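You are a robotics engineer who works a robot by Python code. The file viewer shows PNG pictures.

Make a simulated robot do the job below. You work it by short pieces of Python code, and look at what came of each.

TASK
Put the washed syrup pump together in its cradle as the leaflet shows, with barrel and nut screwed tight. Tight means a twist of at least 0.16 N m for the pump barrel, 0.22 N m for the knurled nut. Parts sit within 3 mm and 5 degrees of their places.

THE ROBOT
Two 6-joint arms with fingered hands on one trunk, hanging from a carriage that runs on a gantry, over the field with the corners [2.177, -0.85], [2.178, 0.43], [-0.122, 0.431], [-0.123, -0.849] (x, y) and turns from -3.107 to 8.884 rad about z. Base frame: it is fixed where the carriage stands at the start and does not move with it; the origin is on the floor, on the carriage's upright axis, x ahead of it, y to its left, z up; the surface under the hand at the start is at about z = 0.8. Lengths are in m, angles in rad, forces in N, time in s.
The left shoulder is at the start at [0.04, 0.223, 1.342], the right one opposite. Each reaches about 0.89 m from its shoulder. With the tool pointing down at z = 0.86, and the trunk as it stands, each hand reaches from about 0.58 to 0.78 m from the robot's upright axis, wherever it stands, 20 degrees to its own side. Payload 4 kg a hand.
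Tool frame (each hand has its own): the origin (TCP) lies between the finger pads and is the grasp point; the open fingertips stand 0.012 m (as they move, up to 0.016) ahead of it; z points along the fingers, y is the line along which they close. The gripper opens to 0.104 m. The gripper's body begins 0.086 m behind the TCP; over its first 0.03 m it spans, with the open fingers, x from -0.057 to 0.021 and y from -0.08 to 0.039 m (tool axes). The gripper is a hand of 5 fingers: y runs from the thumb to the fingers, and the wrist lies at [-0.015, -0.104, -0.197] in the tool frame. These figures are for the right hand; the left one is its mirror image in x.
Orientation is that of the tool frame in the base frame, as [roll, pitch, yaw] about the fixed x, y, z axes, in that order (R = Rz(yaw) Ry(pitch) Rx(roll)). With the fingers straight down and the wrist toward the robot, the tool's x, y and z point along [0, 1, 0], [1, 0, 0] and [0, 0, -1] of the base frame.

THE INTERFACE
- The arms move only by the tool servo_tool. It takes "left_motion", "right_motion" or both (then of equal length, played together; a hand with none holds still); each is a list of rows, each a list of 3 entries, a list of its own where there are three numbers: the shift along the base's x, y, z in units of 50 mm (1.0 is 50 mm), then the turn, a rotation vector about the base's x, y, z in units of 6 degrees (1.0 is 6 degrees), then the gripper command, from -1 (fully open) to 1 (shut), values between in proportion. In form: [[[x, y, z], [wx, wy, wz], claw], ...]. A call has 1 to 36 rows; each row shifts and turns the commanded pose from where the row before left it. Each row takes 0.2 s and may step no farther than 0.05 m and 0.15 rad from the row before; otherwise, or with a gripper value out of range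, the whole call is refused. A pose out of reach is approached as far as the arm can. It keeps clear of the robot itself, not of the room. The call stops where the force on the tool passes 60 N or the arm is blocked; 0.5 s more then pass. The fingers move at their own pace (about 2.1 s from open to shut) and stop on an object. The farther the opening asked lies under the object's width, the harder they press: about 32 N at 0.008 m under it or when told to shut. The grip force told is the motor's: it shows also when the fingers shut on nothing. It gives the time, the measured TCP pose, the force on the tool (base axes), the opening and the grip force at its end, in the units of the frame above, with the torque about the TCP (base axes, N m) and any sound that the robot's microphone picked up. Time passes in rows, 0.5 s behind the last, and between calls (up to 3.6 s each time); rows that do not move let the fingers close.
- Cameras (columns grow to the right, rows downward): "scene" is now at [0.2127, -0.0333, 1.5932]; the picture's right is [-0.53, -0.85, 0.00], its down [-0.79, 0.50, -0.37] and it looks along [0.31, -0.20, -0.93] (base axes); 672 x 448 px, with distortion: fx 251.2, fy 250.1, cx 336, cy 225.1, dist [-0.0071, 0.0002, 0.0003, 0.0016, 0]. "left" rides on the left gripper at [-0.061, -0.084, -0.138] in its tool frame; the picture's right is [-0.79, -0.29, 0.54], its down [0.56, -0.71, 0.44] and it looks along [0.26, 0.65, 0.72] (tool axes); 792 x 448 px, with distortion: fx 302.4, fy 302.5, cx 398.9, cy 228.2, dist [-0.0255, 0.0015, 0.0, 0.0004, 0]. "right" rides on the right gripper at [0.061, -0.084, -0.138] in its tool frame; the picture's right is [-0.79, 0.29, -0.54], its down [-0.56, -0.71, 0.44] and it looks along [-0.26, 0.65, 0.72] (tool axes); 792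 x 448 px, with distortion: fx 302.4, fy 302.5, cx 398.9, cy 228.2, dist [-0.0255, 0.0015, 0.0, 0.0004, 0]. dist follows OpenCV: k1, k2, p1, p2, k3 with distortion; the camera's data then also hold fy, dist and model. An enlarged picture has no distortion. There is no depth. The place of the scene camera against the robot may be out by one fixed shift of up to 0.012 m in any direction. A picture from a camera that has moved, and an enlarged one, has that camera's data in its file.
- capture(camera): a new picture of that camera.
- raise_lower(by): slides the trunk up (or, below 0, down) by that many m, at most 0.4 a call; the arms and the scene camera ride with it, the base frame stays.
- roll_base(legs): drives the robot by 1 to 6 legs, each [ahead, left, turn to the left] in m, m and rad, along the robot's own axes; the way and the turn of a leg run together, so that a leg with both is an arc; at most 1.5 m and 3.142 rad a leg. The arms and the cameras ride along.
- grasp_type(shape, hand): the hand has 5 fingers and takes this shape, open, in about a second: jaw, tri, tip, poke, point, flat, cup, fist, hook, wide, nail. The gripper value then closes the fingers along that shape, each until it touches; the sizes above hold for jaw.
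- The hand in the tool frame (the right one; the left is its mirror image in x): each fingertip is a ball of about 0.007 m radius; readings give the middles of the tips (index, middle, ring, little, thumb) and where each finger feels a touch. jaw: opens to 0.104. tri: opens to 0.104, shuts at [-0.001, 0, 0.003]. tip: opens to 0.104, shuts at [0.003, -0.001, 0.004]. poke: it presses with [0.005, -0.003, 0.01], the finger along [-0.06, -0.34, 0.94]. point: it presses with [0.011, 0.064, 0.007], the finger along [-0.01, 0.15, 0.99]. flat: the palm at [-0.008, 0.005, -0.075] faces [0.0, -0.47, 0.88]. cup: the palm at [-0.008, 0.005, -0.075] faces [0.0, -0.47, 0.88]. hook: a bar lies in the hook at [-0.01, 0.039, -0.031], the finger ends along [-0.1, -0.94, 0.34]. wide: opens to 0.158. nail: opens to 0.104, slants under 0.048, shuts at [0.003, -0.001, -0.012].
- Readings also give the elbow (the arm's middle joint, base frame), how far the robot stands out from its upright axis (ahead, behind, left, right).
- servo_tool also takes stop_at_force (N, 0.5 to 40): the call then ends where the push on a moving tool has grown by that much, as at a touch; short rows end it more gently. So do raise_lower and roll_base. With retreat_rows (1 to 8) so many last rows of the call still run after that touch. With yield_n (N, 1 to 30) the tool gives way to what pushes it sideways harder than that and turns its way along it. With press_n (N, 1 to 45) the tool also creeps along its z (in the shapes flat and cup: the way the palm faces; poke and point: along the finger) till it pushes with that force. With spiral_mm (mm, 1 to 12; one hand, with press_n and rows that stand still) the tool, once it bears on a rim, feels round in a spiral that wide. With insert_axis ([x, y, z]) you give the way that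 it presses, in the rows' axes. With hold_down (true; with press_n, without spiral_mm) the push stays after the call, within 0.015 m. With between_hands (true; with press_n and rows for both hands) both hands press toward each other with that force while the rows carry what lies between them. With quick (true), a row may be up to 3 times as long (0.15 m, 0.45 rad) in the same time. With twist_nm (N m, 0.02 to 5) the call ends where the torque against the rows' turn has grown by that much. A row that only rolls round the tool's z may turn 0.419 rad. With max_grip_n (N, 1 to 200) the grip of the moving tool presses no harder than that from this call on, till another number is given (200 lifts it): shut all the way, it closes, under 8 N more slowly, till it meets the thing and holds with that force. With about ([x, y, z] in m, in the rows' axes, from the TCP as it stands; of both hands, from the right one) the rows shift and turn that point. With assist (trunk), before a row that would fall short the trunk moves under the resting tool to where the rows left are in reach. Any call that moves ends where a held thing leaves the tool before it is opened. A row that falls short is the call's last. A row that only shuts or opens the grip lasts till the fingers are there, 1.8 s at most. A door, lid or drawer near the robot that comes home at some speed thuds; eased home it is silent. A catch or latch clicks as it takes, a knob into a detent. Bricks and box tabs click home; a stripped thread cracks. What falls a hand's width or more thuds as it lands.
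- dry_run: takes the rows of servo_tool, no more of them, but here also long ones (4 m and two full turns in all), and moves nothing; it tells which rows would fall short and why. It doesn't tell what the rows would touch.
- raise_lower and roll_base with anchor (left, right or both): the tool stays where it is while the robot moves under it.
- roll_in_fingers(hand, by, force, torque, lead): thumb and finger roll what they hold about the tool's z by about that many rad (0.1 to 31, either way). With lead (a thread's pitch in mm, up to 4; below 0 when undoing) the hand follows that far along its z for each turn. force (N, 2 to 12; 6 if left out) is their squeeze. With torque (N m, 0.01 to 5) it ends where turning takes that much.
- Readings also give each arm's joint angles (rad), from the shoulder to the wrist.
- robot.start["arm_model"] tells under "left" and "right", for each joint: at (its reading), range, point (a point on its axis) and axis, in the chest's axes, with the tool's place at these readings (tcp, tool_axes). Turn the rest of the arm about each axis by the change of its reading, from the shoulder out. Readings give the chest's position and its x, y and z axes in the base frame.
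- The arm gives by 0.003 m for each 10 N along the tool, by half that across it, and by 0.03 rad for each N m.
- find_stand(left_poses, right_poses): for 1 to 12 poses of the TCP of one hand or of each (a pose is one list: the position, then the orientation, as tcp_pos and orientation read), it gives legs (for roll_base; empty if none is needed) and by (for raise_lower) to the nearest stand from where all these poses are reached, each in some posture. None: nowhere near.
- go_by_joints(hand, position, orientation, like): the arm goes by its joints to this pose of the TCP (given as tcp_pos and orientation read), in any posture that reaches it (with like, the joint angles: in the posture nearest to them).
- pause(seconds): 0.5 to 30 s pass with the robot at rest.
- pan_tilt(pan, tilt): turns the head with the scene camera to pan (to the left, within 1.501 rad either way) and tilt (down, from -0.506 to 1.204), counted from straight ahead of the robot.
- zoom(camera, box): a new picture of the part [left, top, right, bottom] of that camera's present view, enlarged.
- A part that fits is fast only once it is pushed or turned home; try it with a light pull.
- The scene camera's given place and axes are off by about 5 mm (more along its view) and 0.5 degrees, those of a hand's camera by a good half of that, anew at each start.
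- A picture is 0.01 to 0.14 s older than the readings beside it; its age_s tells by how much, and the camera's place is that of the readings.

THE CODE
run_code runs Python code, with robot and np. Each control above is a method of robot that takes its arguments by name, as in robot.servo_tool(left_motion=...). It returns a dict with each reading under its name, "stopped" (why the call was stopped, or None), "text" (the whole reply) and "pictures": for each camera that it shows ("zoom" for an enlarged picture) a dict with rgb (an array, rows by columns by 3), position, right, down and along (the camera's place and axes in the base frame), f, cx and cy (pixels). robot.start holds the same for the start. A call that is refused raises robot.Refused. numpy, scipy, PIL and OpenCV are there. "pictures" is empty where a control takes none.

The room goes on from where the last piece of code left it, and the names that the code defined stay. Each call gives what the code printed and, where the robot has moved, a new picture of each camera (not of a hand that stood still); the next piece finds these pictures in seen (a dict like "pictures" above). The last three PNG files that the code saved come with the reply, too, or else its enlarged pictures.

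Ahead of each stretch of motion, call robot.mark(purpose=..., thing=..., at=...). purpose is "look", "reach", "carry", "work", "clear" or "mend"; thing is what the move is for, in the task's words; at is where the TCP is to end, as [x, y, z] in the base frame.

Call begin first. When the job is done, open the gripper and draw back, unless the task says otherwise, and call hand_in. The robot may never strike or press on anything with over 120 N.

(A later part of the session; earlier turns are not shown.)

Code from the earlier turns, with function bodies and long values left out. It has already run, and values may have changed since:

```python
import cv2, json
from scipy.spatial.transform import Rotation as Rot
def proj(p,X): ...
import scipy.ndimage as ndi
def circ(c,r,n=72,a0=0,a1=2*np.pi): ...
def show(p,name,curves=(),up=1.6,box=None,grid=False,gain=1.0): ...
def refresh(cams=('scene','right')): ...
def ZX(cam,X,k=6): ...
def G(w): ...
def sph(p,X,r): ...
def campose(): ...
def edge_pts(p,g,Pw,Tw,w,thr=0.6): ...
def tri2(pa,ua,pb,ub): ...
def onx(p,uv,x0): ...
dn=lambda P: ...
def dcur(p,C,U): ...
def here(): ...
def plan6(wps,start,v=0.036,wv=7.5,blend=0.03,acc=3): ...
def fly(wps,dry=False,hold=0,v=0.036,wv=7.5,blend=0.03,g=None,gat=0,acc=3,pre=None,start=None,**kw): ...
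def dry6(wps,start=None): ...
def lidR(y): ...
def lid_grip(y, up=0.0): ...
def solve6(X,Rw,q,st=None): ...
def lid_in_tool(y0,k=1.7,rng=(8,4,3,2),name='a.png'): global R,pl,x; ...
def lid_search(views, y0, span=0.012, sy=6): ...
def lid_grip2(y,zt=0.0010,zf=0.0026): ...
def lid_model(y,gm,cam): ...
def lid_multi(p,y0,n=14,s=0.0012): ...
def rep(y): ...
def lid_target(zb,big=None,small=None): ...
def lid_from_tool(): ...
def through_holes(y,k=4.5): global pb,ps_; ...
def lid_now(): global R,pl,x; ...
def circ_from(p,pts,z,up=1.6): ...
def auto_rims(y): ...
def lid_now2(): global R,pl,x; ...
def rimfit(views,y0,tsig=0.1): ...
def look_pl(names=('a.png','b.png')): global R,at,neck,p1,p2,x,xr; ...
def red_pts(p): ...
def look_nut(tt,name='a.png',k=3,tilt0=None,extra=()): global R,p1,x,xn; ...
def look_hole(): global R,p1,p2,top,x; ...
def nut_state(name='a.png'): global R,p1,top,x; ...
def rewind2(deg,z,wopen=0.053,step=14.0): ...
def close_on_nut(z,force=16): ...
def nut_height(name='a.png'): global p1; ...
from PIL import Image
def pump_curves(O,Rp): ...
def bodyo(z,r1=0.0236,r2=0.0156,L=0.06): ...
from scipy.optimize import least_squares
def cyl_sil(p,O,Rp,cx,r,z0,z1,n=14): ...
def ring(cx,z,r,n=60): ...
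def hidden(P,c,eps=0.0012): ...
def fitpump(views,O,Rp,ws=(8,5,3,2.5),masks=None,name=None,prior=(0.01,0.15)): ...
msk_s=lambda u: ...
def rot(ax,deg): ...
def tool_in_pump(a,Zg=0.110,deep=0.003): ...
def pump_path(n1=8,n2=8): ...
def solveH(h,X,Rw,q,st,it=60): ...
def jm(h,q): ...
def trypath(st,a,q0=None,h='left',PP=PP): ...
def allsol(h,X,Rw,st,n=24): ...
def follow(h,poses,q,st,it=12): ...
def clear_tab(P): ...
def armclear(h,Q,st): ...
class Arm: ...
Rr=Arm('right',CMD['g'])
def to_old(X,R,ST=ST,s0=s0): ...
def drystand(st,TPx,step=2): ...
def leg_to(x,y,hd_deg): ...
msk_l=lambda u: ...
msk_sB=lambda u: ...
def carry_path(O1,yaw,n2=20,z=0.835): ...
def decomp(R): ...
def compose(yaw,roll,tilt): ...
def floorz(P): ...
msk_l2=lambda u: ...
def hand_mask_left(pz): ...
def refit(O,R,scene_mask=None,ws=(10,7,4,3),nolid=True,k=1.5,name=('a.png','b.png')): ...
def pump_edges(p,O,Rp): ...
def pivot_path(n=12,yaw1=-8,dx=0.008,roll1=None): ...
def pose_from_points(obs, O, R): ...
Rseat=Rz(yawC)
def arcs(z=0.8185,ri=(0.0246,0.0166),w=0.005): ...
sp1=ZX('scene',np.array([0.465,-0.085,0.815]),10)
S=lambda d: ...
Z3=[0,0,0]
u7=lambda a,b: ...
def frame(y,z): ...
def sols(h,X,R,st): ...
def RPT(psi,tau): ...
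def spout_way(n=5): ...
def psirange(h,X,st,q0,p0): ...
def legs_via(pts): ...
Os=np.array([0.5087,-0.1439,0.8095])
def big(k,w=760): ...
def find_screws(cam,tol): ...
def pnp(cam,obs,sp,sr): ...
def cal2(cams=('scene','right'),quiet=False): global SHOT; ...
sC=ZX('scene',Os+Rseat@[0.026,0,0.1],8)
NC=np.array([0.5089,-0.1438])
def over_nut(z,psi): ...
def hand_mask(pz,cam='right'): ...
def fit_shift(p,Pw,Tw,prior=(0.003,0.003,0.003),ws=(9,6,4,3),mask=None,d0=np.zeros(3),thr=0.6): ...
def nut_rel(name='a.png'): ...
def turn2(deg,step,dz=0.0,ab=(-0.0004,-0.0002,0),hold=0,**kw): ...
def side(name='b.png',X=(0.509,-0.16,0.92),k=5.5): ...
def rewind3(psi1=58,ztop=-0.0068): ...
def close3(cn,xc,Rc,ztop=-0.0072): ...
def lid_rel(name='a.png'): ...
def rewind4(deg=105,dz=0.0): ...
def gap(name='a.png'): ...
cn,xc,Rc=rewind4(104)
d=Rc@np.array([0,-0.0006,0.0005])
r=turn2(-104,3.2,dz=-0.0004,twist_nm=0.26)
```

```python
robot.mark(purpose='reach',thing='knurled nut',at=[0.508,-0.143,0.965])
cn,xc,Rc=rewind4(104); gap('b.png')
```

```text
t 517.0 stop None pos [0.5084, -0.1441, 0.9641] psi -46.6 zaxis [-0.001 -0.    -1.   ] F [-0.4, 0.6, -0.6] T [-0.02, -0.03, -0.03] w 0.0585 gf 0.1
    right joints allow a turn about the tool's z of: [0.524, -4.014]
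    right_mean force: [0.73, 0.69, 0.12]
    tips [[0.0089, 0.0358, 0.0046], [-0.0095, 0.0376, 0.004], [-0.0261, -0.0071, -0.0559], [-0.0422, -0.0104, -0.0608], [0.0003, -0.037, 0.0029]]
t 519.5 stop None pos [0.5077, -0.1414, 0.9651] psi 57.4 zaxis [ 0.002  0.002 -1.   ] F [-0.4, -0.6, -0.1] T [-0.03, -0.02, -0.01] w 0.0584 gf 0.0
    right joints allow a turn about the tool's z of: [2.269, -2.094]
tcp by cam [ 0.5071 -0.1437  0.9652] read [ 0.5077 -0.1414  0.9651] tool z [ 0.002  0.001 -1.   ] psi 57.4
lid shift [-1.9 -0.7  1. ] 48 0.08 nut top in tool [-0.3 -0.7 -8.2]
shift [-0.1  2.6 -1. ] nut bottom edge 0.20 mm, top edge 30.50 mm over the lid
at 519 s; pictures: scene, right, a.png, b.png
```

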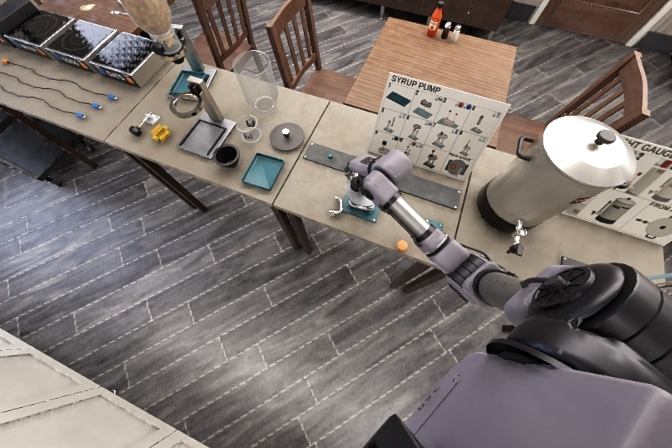

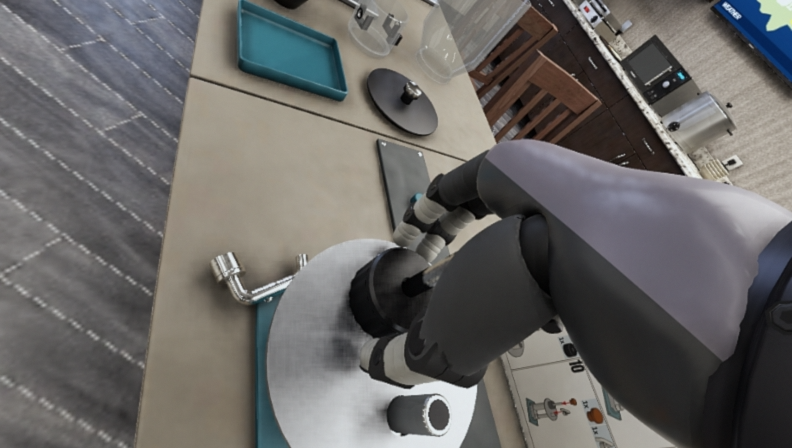

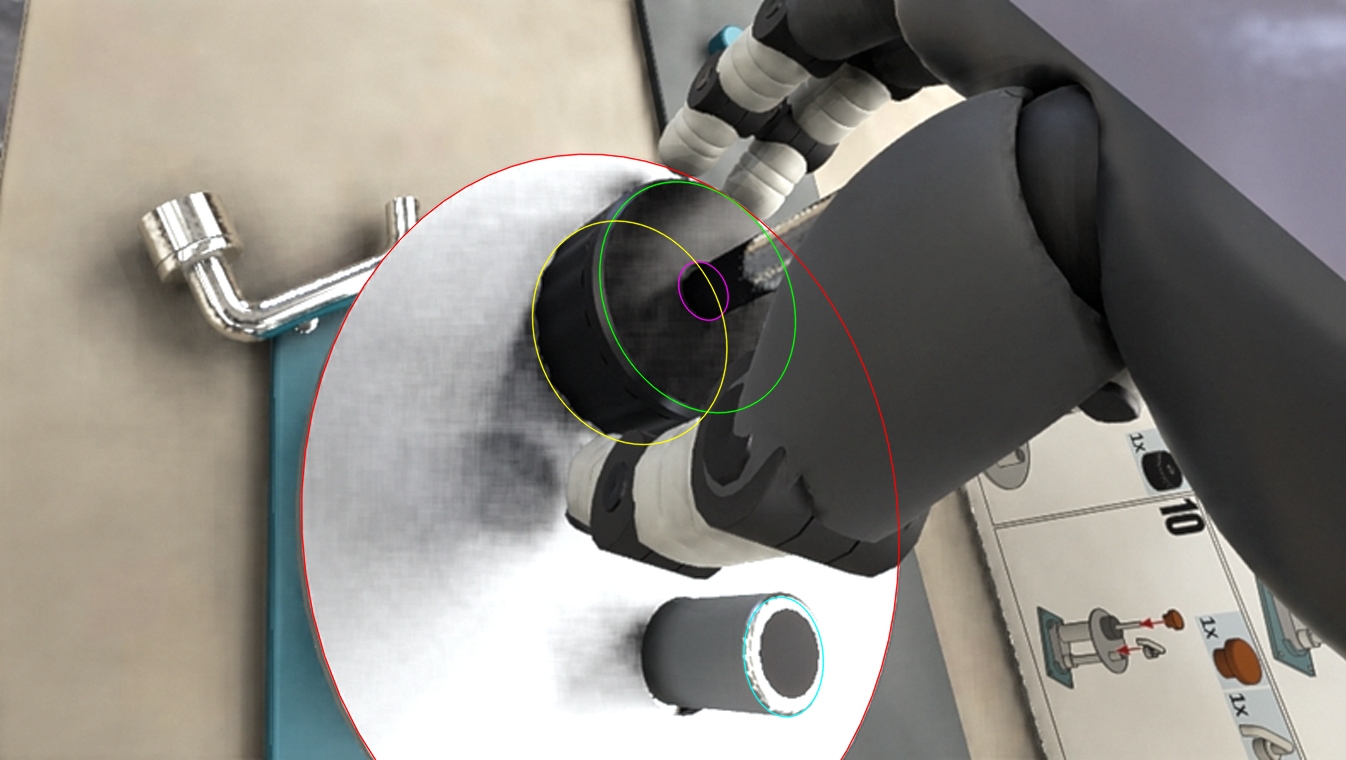

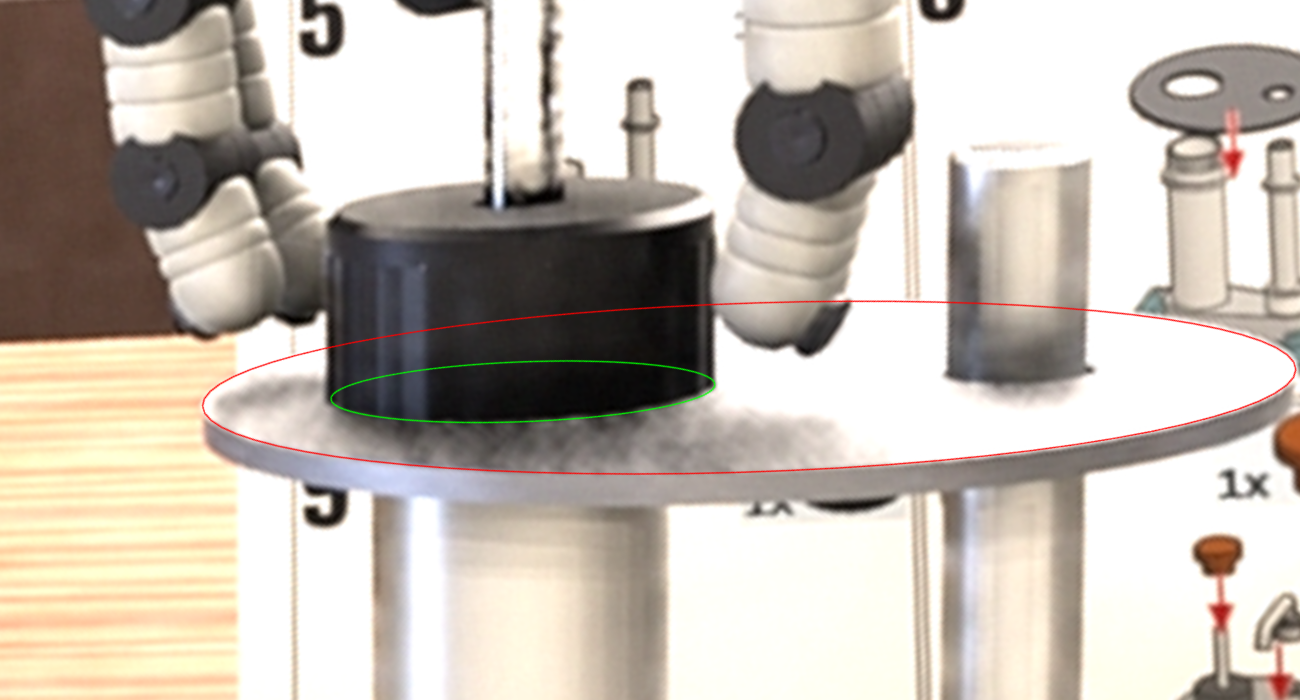

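```python
robot.mark(purpose='work',thing='knurled nut',at=[0.508,-0.143,0.965])
d=Rc@np.array([0.0003,-0.0005,0.0]); r=Rr.run([[S(d),Z3,G(0.052)],[Z3,Z3,G(0.02)]],max_grip_n=32); assert r['right_finger_force']>25 and np.hypot(*r['right_force'][:2])<4
r=turn2(-104,3.2,dz=-0.0003,twist_nm=0.26)
cal2(quiet=True); gap(); side()
```

```text
t 520.8 stop None pos [0.5062, -0.1437, 0.9637] psi 57.3 zaxis [ 0.001 -0.    -1.   ] F [0.1, -3.5, 1.2] T [0.0, 0.02, -0.01] w 0.0363 gf 32.4
    right joints allow a turn about the tool's z of: [2.269, -2.094]
    right_touch: [[0.0071, 0.023, 0.0036], [-0.0086, 0.0232, 0.0036], -, -, [0.0002, -0.0234, 0.0024]]
t 525.4 stop stopped in row 13 (right hand): the torque grew by the amount asked; the commanded pose is now the measured one pos [0.5063, -0.1435, 0.9639] psi 22.5 zaxis [ 0.005  0.001 -1.   ] F [1.1, -1.1, 0.3] T [-0.02, -0.04, 0.2] w 0.0344 gf 32.2
    right joints allow a turn about the tool's z of: [1.745, -2.793] | stopped in row 13 (right hand): the torque grew by the amount asked; the commanded pose is now the measured one
    right_touch: [[0.0078, 0.0229, 0.0042], [-0.008, 0.0227, 0.0036], -, -, [0.0015, -0.0233, 0.0028]]
tcp by cam [ 0.5072 -0.1427  0.964 ] read [ 0.5063 -0.1435  0.9639] tool z [ 0.003  0.004 -1.   ] psi 22.6
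shift [-0.2  2.9 -1.3] nut bottom edge 0.20 mm, top edge 29.20 mm over the lid
at 525 s; pictures: scene, right, a.png, b.png
```

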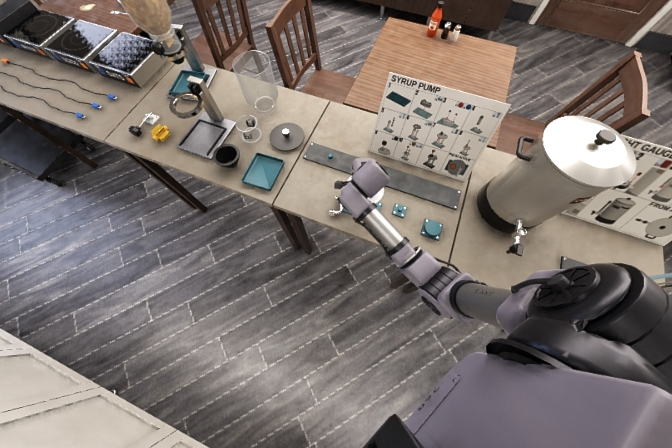

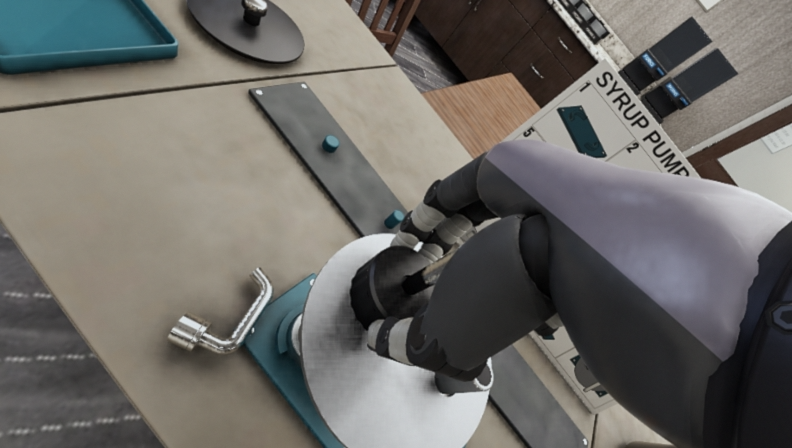

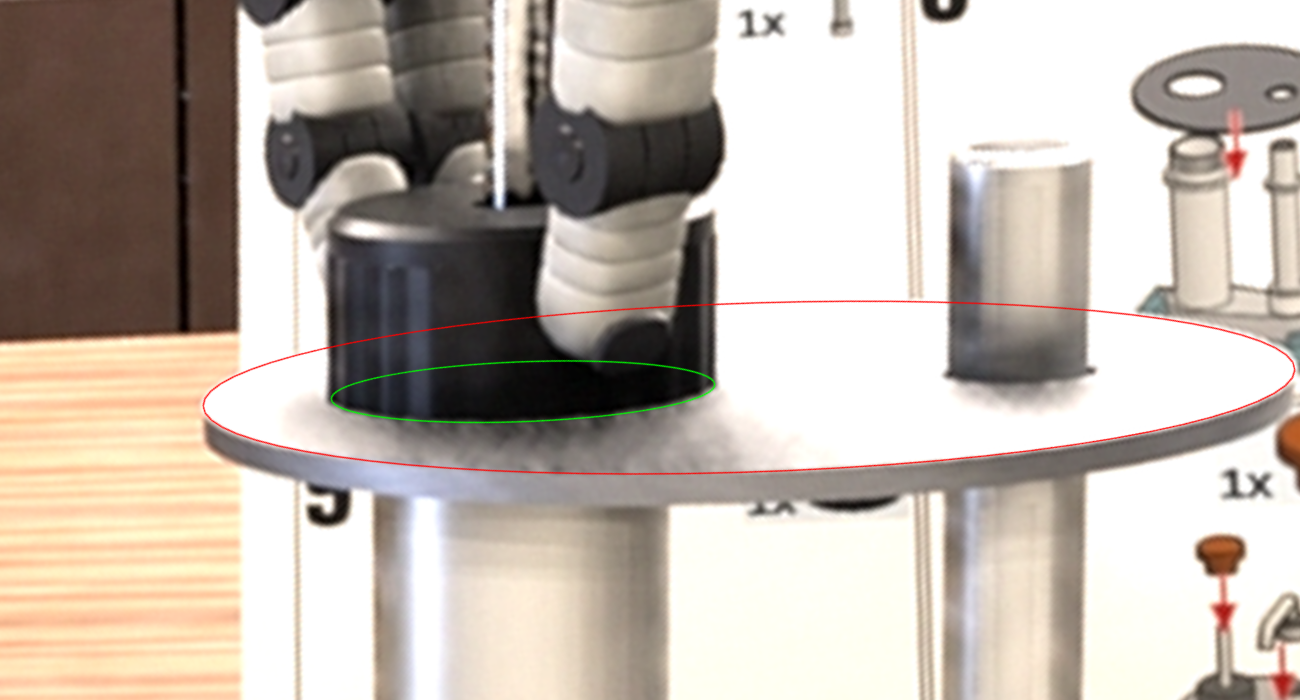

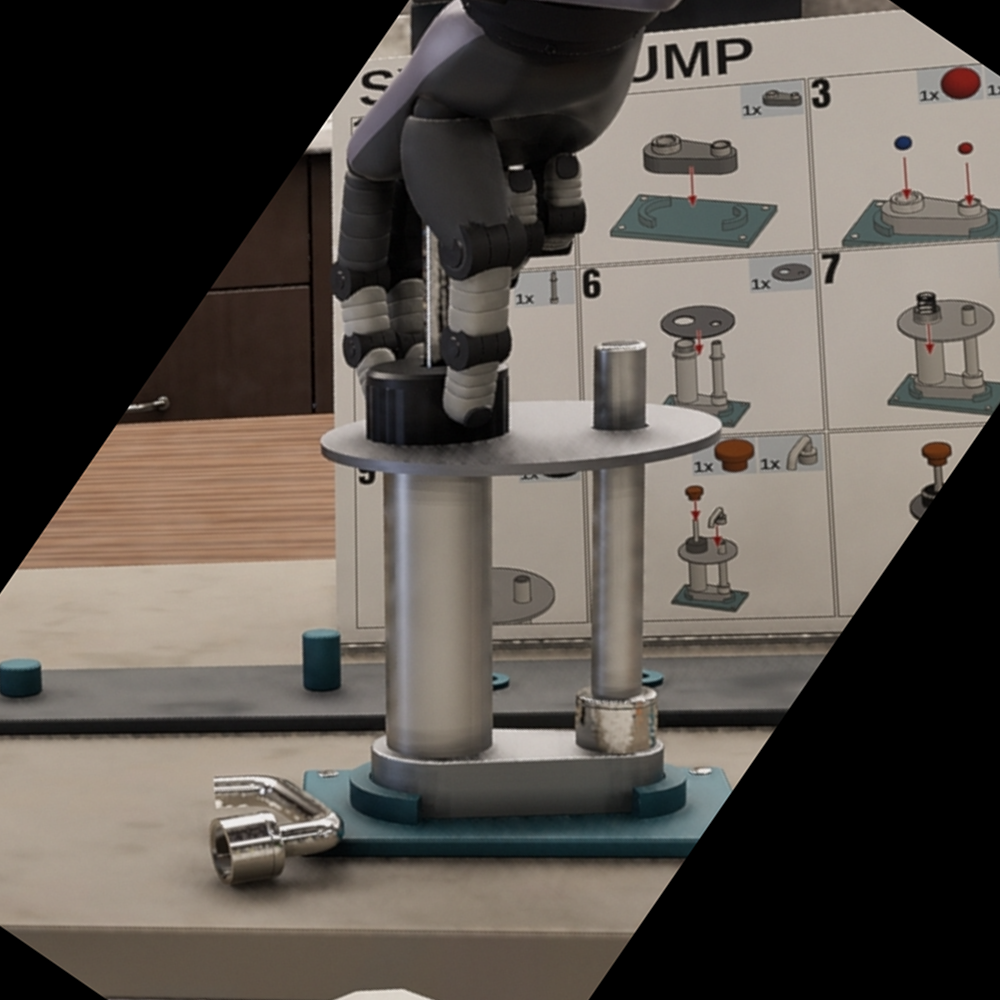

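```python
r=turn2(-4,1.0,twist_nm=0.12,hold=2)
tq=[robot.pause(seconds=0.5)['right_torque'][2] for _ in range(1)]; print(tq)
```

```text
t 526.7 stop stopped in row 4 (right hand): the torque grew by the amount asked; the commanded pose is now the measured one pos [0.5063, -0.1433, 0.9639] psi 21.0 zaxis [ 0.004  0.005 -1.   ] F [0.9, -0.6, -0.7] T [0.03, 0.01, 0.17] w 0.0344 gf 31.8
    right joints allow a turn about the tool's z of: [1.571, -2.793] | stopped in row 4 (right hand): the torque grew by the amount asked; the commanded pose is now the measured one
    right_touch: [[0.0065, 0.0231, 0.0042], [-0.0087, 0.0228, 0.0027], -, -, [0.0017, -0.0241, 0.0026]]
[0.24]
at 527 s; pictures: scene
```

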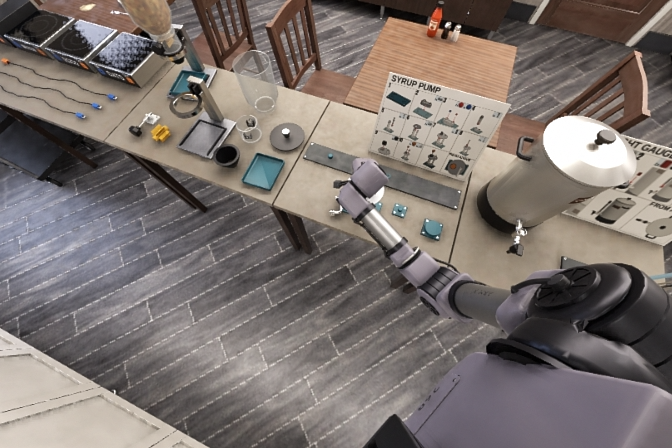

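```python
r=turn2(-2.2,0.8,twist_nm=0.17,hold=1)
q_=robot.pause(seconds=0.6); print(q_['text'][:900])
```

```text
t 528.3 stop None pos [0.508, -0.1435, 0.9648] psi 19.0 zaxis [ 0.002  0.006 -1.   ] F [-0.3, -0.2, 0.9] T [0.0, 0.03, 0.26] w 0.0344 gf 32.0
    right joints allow a turn about the tool's z of: [1.571, -2.793]
    right_touch: [[0.0069, 0.0233, 0.004], [-0.0099, 0.0229, 0.0031], -, -, [0.0006, -0.023, 0.003]]
clock: 528.9
left_tcp_pos: [-0.3317, -0.0902, 1.0505]
left_orientation: [2.313, 1.484, 1.909]
left_force: [-0.6, -0.5, 0.1]
left_mean force: [-0.22, -0.1, -0.08]
left_torque: [-0.04, 0.0, -0.01]
left_width: 0.0501
left_finger_force: 0.0
left_shape: tri
left_fingertips: [[-0.008, 0.0327, 0.0034], [0.0098, 0.0315, 0.0043], [0.0264, -0.0064, -0.0546], [0.0419, -0.01, -0.0619], [-0.0003, -0.0339, 0.0032]]
left_joint angles: [-0.913, 0.857, 0.0, 1.382, -0.122, 1.347, 1.995]
left_elbow: [-0.5422, -0.3114, 1.2804]
right_tcp_pos: [0.5082, -0.144, 0.9648]
right_orientation: [3.138, -0.005, 1.902]
right_force: [0.0, 0.1, 0.3]
right_mean force: [0.23, -0.62, 0.18]
right_torque: [-0.03, 0.02, 0.33]
right_width: 0.0344
right_finger_force: 31.7
right_shape: tri
right_fingertips: [[0.0081, 0.0278, 0.0048], [-0.0097, 0.0264, 0.0032], [-0.027, -0.0042, -0.0664], [-0.0431, -0.0071, -0.0702], [-0.0002, -0.
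at 529 s; pictures: scene
```

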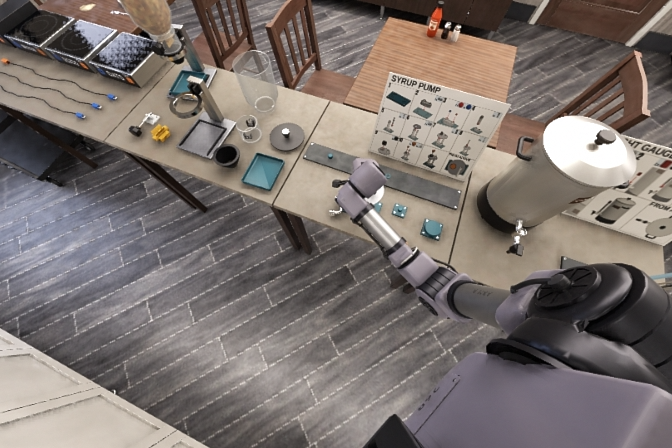

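```python
cal2()
SPC=np.array([0.462,-0.08,0.815])
vR=ZX('right',SPC,4.5); vS=ZX('scene',SPC,10); refresh(('left',)); vL=ZX('left',SPC,10)
def spout_model(par):
    r_s,h_s,r_t,U,rb,F,ang,Lo=par   # socket r,h; tube r; height of the top run; bend radius; second corner; outlet angle, length
    a=np.linspace(0,np.pi/2,8); c1=np.stack([rb-rb*np.cos(a),U-rb+rb*np.sin(a)],1)
    tl=rb*np.tan(ang/2); b=np.linspace(0,ang,7); c2=np.stack([F-tl+rb*np.sin(b),U-rb+rb*np.cos(b)],1); end=np.array([F+Lo*np.cos(ang),U-Lo*np.sin(ang)])
    C=np.vstack([np.linspace([0,h_s+0.002],c1[0],4)[:-1],c1,np.linspace(c1[-1],c2[0],9)[1:-1],c2,np.linspace(c2[-1],end,5)[1:]])
    return np.stack([C[:,0],0*C[:,0],C[:,1]],1)   # x forward, z up
def spout_sil(p,O,R,par):
    c=(np.array(p['position'])-O)@R; C=spout_model(par); T=np.gradient(C,axis=0); T/=np.linalg.norm(T,axis=1)[:,None]; N=np.cross(T,c-C); N/=np.linalg.norm(N,axis=1)[:,None]
    P=[C+par[2]*N,C-par[2]*N]; TT=[T,T]; lab=[np.zeros(2*len(C))]
    for a,b in cyl_sil(p,O,R,0,par[0],0.002,0.013,7): P.append(a); TT.append(b); lab.append(np.ones(7))
    a,b=ring(0,0,par[0],24); k=(a[:,:2]@c[:2]>0.3*par[0]*np.linalg.norm(c[:2])) if c[2]>0 else (a[:,:2]@c[:2]<-0.3*par[0]*np.linalg.norm(c[:2]))
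    P.append(a[k]); TT.append(b[k]); lab.append(np.full(k.sum(),2))
    return np.vstack(P),np.vstack(TT),np.concatenate(lab)
def spout_curves(O,R,par):
    f=lambda P:np.asarray(P)@R.T+O
    return [f(spout_model(par)),f(circ([0,0,0],par[0])),f(circ([0,0,par[1]],par[0]+0.0004))]
PAR=np.array([0.0113,0.0186,0.005,0.041,0.010,0.059,np.radians(68),0.021])
Osp=np.array([0.4338,-0.0697,0.8135]); fa=np.radians(30.7); fS=np.array([np.cos(fa),np.sin(fa),0]); uS=np.array([np.sin(fa),-np.cos(fa),0.045]); uS/=np.linalg.norm(uS); Rsp=np.stack([fS,np.cross(uS,fS),uS],1)
for v,n in((vR,'a.png'),(vS,'b.png'),(vL,'c.png')): show(v,n,spout_curves(Osp,Rsp,PAR),up=1.6)
```

```text
scene [ 0.3  0.   0.   0.1 -0.2 -0.2] {'c_fr': 1.1, 'p_fl': 0.8, 'p_fr': 1.3, 'p_nl': 0.9, 'p_nr': 1.9, 's_fl': 0.5, 's_fr': 0.8, 's_nl': 0.5}
right [-0.1  0.7  0.3 -2.1 -0.1 -1.1] {'s_fl': 0.2, 's_nl': 0.2}
tcp by cam [ 0.5068 -0.1427  0.9644] read [ 0.508  -0.1435  0.9648] tool z [ 0.004  0.003 -1.   ] psi 19.0
at 529 s; pictures: a.png, b.png, c.png
```

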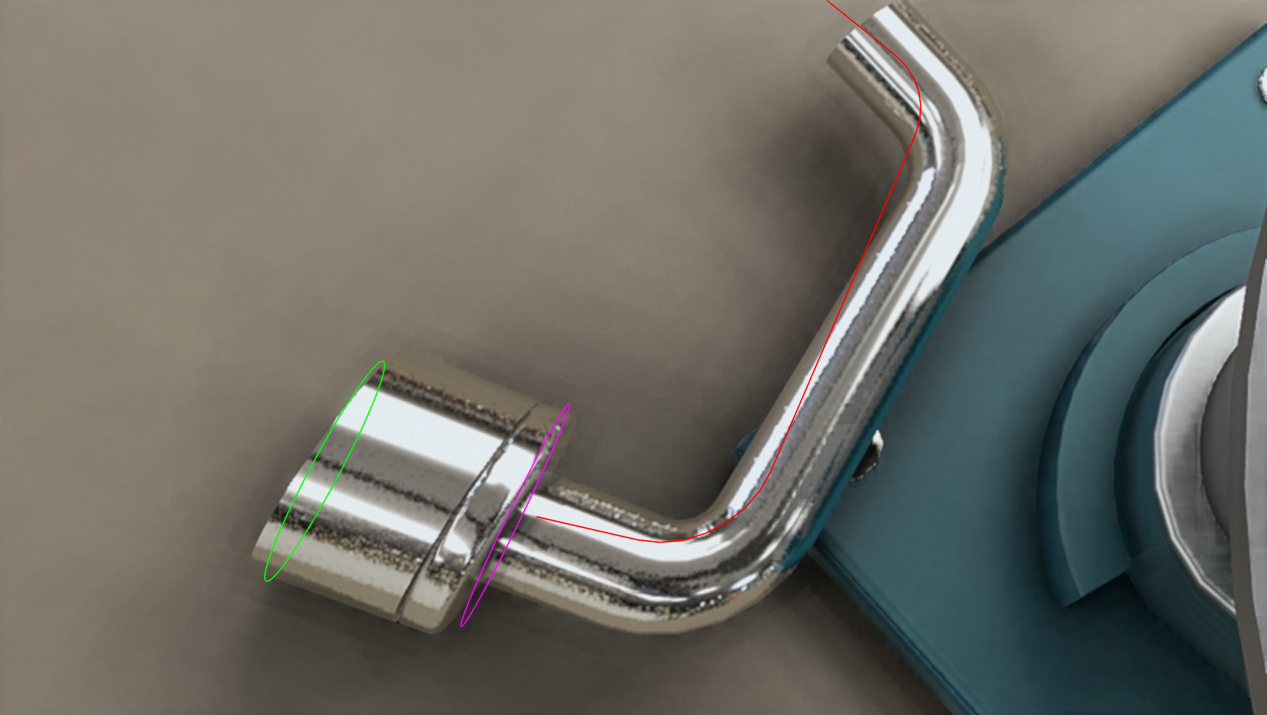

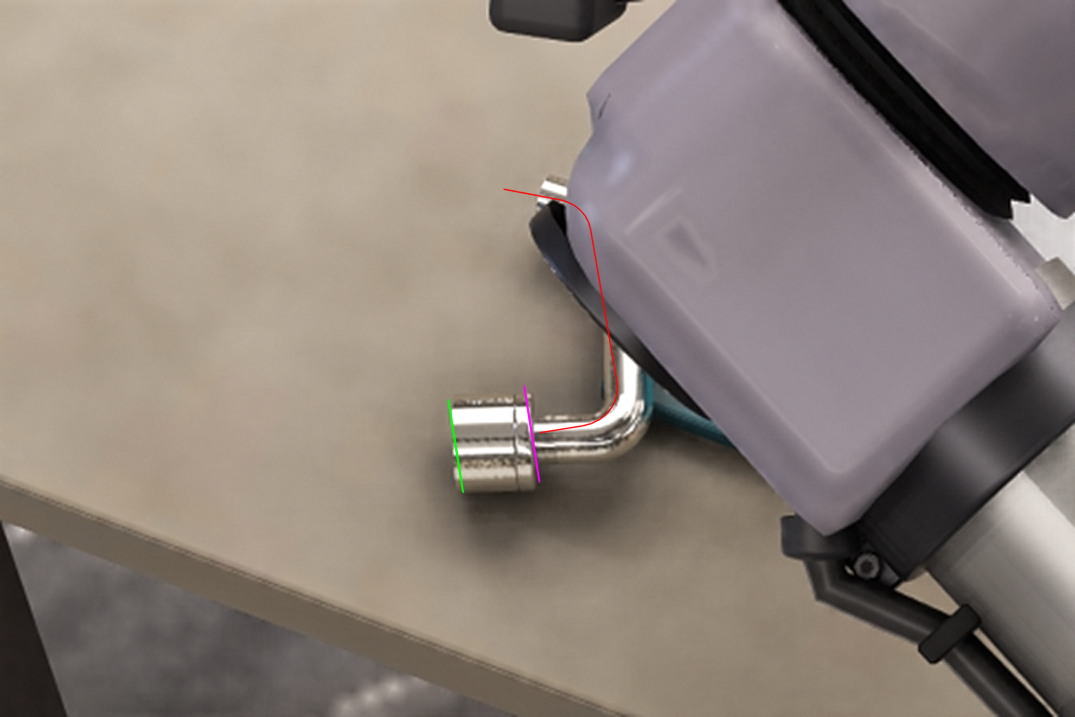

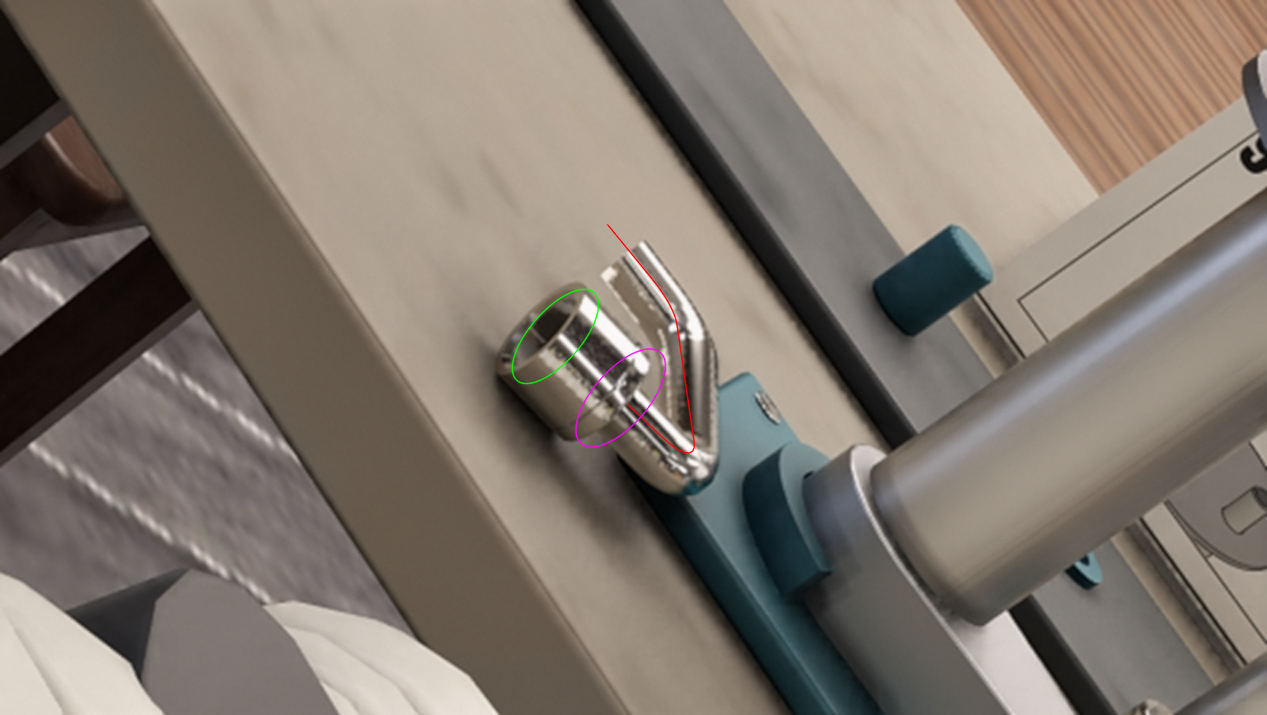

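```python
def fitspout(views,O,R,par,ws=(10,7,5,3,2.5),shape=False,offs=0.0007,masks=None,prior=(0.005,0.1),thr=0.7,verbose=True):
    O=np.array(O,float); par=np.array(par,float); gs=[cv2.GaussianBlur(np.asarray(p['rgb']).astype(np.float32),(0,0),0.9) for p in views]; nv=len(views); off=np.zeros((nv,3)); par0=par.copy(); O0=O.copy(); R0_=R.copy()
    ps=np.array([0.0005,1e-5,0.0005,0.004,0.003,0.005,0.15,0.005]) if shape else np.full(8,1e-7)
    for w in ws:
        D=[]
        for i,(p,g) in enumerate(zip(views,gs)):
            P,T,lab=spout_sil(p,O,R,par); pxm=p['f']/np.linalg.norm(O-p['position'])/1000
            ok,Q,n,u=edge_pts(p,g,P@R.T+O+off[i],T@R.T,max(2,w*pxm/3.5),thr)
            if masks and masks[i] is not None: ok&=masks[i](u)
            D.append((ok,Q,n,1/pxm,len(P)))
        cs=[(np.array(p['position'])-O)@R for p in views]
        def un(x): return O+x[:3],Rot.from_rotvec(x[3:6]).as_matrix()@R,par+x[6:14],x[14:].reshape(nv,3)
        def res(x):
            O2,R2,p2,of=un(x); r=[]
            for i,(p,(ok,Q,n,mm,N)) in enumerate(zip(views,D)):
                P,T,lab=spout_sil(dict(position=O2+R2@cs[i]),O2,R2,p2)
                if len(P)!=N: P=np.vstack([P,np.tile(P[-1:],(max(0,N-len(P)),1))])[:N]
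                r.append(((proj(p,P[ok]@R2.T+O2+of[i])-Q[ok])*n[ok]).sum(1)*mm)
            return np.concatenate(r+[(O2-O0)/prior[0]*0.25,Rot.from_matrix(R2@R0_.T).as_rotvec()/prior[1]*0.25,(p2-par0)/ps*0.25,of.ravel()/offs*0.25])
        s=least_squares(res,np.concatenate([np.zeros(14),off.ravel()]),loss='cauchy',f_scale=0.25,x_scale=np.concatenate([[1e-3]*3,[2e-2]*3,ps,[1e-3]*(3*nv)])); O,R,par,off=un(s.x)
    n=sum(d[0].sum() for d in D)
    if verbose: print('n',n,'med',np.median(abs(s.fun[:n])).round(2),'O',O.round(4),'f',R[:,0].round(3),'u',R[:,2].round(3),'f az %.1f'%np.degrees(np.arctan2(R[1,0],R[0,0])),'par',par.round(4) if shape else '','off',(off*1000).round(1).tolist())
    return O,R,par,off
def spout_outline(p,O,R,par):
    P,T,lab=spout_sil(p,O,R,par); n=int((lab==0).sum())//2; W=P@R.T+O
    return [W[:n],W[n:2*n],W[2*n:2*n+7],W[2*n+7:2*n+14],circ([0,0,0],par[0])@R.T+O,circ([0,0,par[1]],par[0]+0.0004)@R.T+O]
fa=np.radians(25); fS=np.array([np.cos(fa),np.sin(fa),0]); uS=np.array([np.sin(fa),-np.cos(fa),0.045]); uS/=np.linalg.norm(uS); Rsp=np.stack([fS,np.cross(uS,fS),uS],1)
PAR=np.array([0.0113,0.0186,0.0052,0.043,0.010,0.059,np.radians(66),0.018])
Osp,Rsp,PAR,off=fitspout([vR,sp1,sC],[0.4335,-0.0693,0.8135],Rsp,PAR,shape=True)
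for v,n,o in zip((vR,sp1,sC),('a.png','b.png','c.png'),off): show(v,n,spout_outline(v,Osp+o,Rsp,PAR),up=1.6)
```

```text
n 207 med 0.17 O [ 0.4342 -0.0688  0.8149] f [0.91  0.415 0.   ] u [ 0.414 -0.91   0.018] f az 24.5 par [0.0095 0.0186 0.003  0.0437 0.0111 0.0573 1.1257 0.018 ] off [[-0.2, 0.2, -0.0], [-0.0, 0.0, -0.1], [0.2, -0.2, 0.2]]
at 529 s; pictures: a.png, b.png, c.png
```

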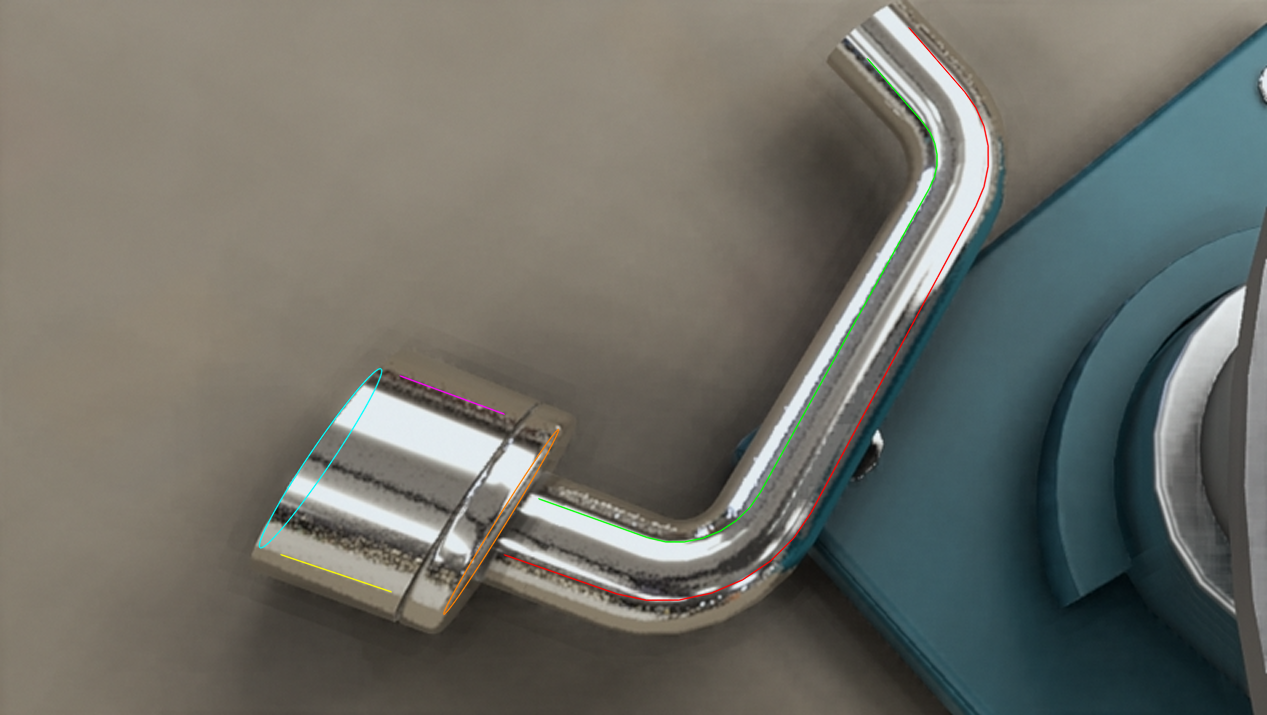

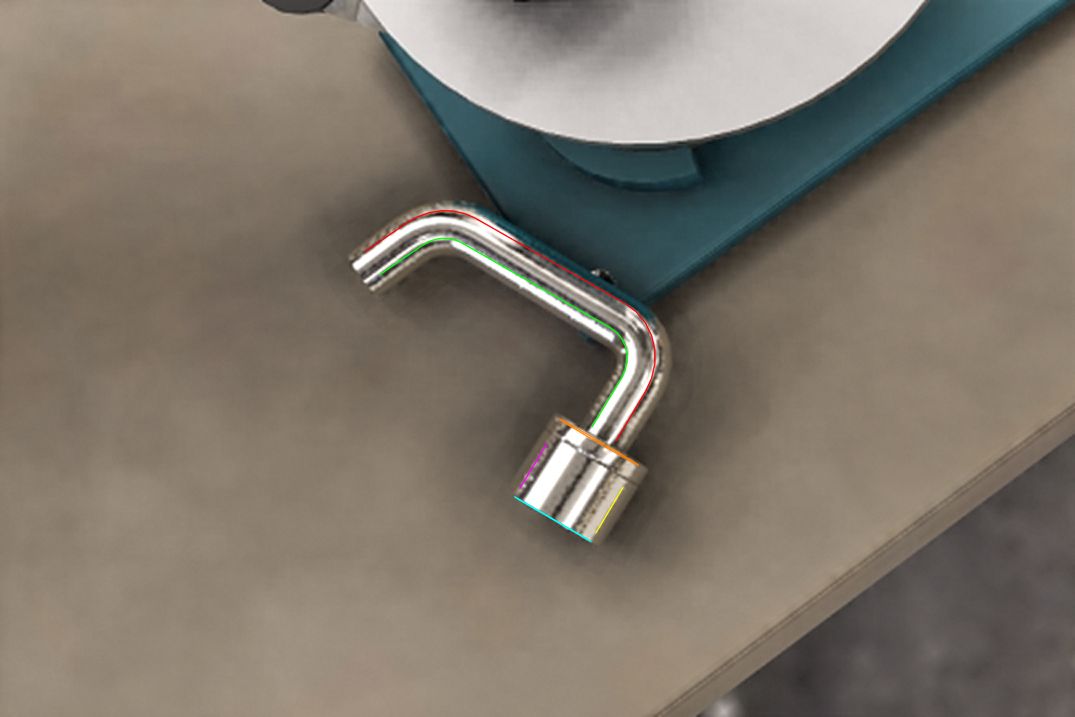

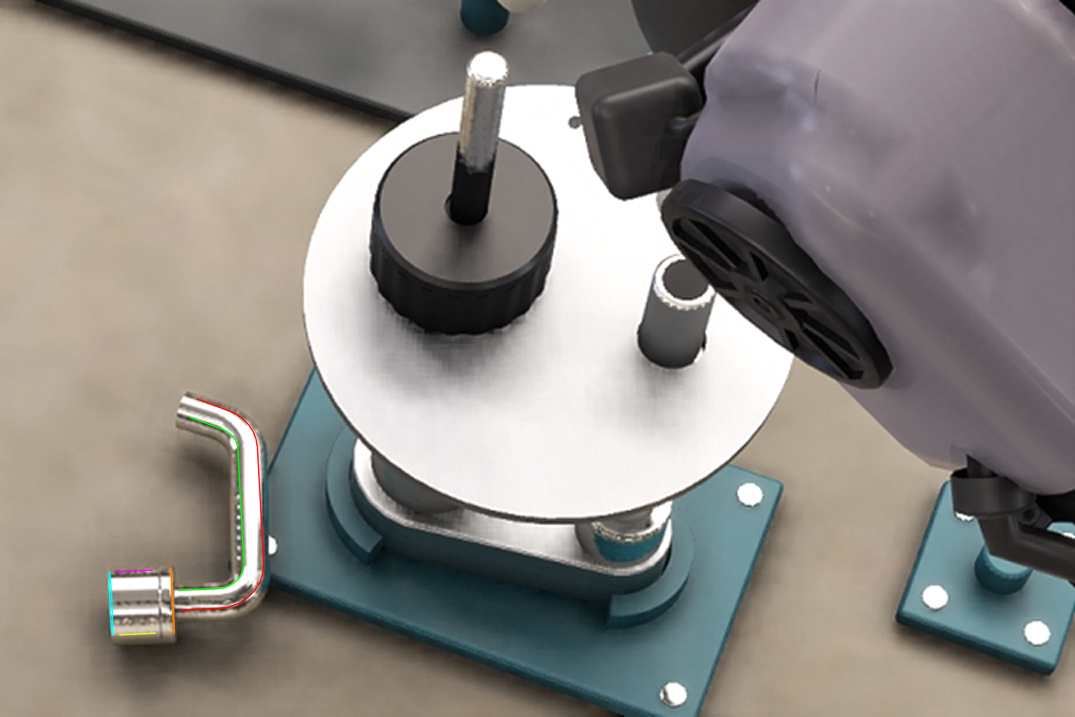

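```python
PAR[0]=0.0115; PAR[1]=0.0195; PAR[2]=0.006; PAR[7]=0.0215
def hand_balls(w=0.034,tips=None):
    h=w/2+0.0075; B=[]
    def cap(a,b,ra,rb,n=5):
        for s in np.linspace(0,1,n): B.append([*(np.array(a)*(1-s)+np.array(b)*s),ra*(1-s)+rb*s])
    for x0,x1 in((0.008,0.011),(-0.010,-0.010)):
        cap((x0,h,0.004),(x0,h+0.011,-0.012),0.0075,0.009,3); cap((x0,h+0.011,-0.012),(x1,h*0.7+0.02,-0.038),0.009,0.010,4); cap((x1,h*0.7+0.02,-0.038),(x1,0.026,-0.085),0.010,0.012)
    for x0,dz in((-0.029,0),(-0.046,-0.008)):
        cap((x0,0.026,-0.085+dz),(x0,0.018,-0.04+dz),0.012,0.010); cap((x0,0.018,-0.04+dz),(x0+0.003,-0.006,-0.036+dz),0.010,0.009,3); cap((x0+0.003,-0.006,-0.036+dz),(x0+0.004,-0.008,-0.058+dz),0.009,0.0075,3)
    cap((0,-h,0.003),(0,-h-0.008,-0.02),0.008,0.010,4); cap((0,-h-0.008,-0.02),(0,-h*0.5-0.03,-0.055),0.010,0.012); cap((0,-h*0.5-0.03,-0.055),(0.003,-0.03,-0.095),0.013,0.018)
    for x0,x1,dz in((0.009,0.003,0),(-0.018,-0.015,0),(-0.044,-0.033,-0.008)): cap((x0,0.024,-0.088+dz),(x1,-0.058,-0.135),0.014,0.02,8)
    cap((-0.015,-0.055,-0.115),(-0.015,-0.07,-0.15),0.028,0.037,3); cap((-0.015,-0.07,-0.15),(-0.015,-0.104,-0.197),0.037,0.05,4); cap((-0.015,-0.104,-0.197),(-0.015,-0.13,-0.23),0.055,0.055,2)
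    cap((0.061,-0.084,-0.138),(0.066,-0.096,-0.152),0.018,0.02,2); cap((0.061,-0.09,-0.145),(0.01,-0.09,-0.175),0.01,0.01,4)
    return np.array(B)
PUMPC=[(0,0.0185,0.0205,0.133),(0.06,0.008,0.038,0.166),(0.026,0.066,0.1335,0.1375),(0,0.0237,0.1375,0.163),(0,0.005,0.163,0.229),(0,0.0236,0,0.0205),(0.06,0.0156,0,0.038)]
def pump_dist(X,R,B,extra=()):
    W=B[:,:3]@R.T+X; P=(W-Os)@Rseat; best=(1,None,None)
    for j,(cx,r_,z0,z1) in enumerate(list(PUMPC)+list(extra)):
        d=np.hypot(np.maximum(np.hypot(P[:,0]-cx,P[:,1])-r_,0),np.maximum(np.maximum(z0-P[:,2],P[:,2]-z1),0))-B[:,3]; i=d.argmin()
        if d[i]<best[0]: best=(d[i],j,B[i,:3].round(3))
    return best+((W[:,2]-B[:,3]).min()-0.8015,)
xc,Rc=campose(); B=hand_balls(0.04); refresh(('left',)); p=ZX('left',np.array([0.50,-0.16,1.04]),3.2); sh=np.array([0,0.0026,-0.0012])
show(p,'a.png',[sph(p,xc+sh+Rc@b[:3],b[3]) for b in B],up=1.7)
p2=ZX('scene',np.array([0.46,-0.16,1.06]),5); show(p2,'b.png',[sph(p2,xc+Rc@b[:3],b[3]) for b in B],up=1.5)
```

```text
at 529 s; pictures: a.png, b.png
```

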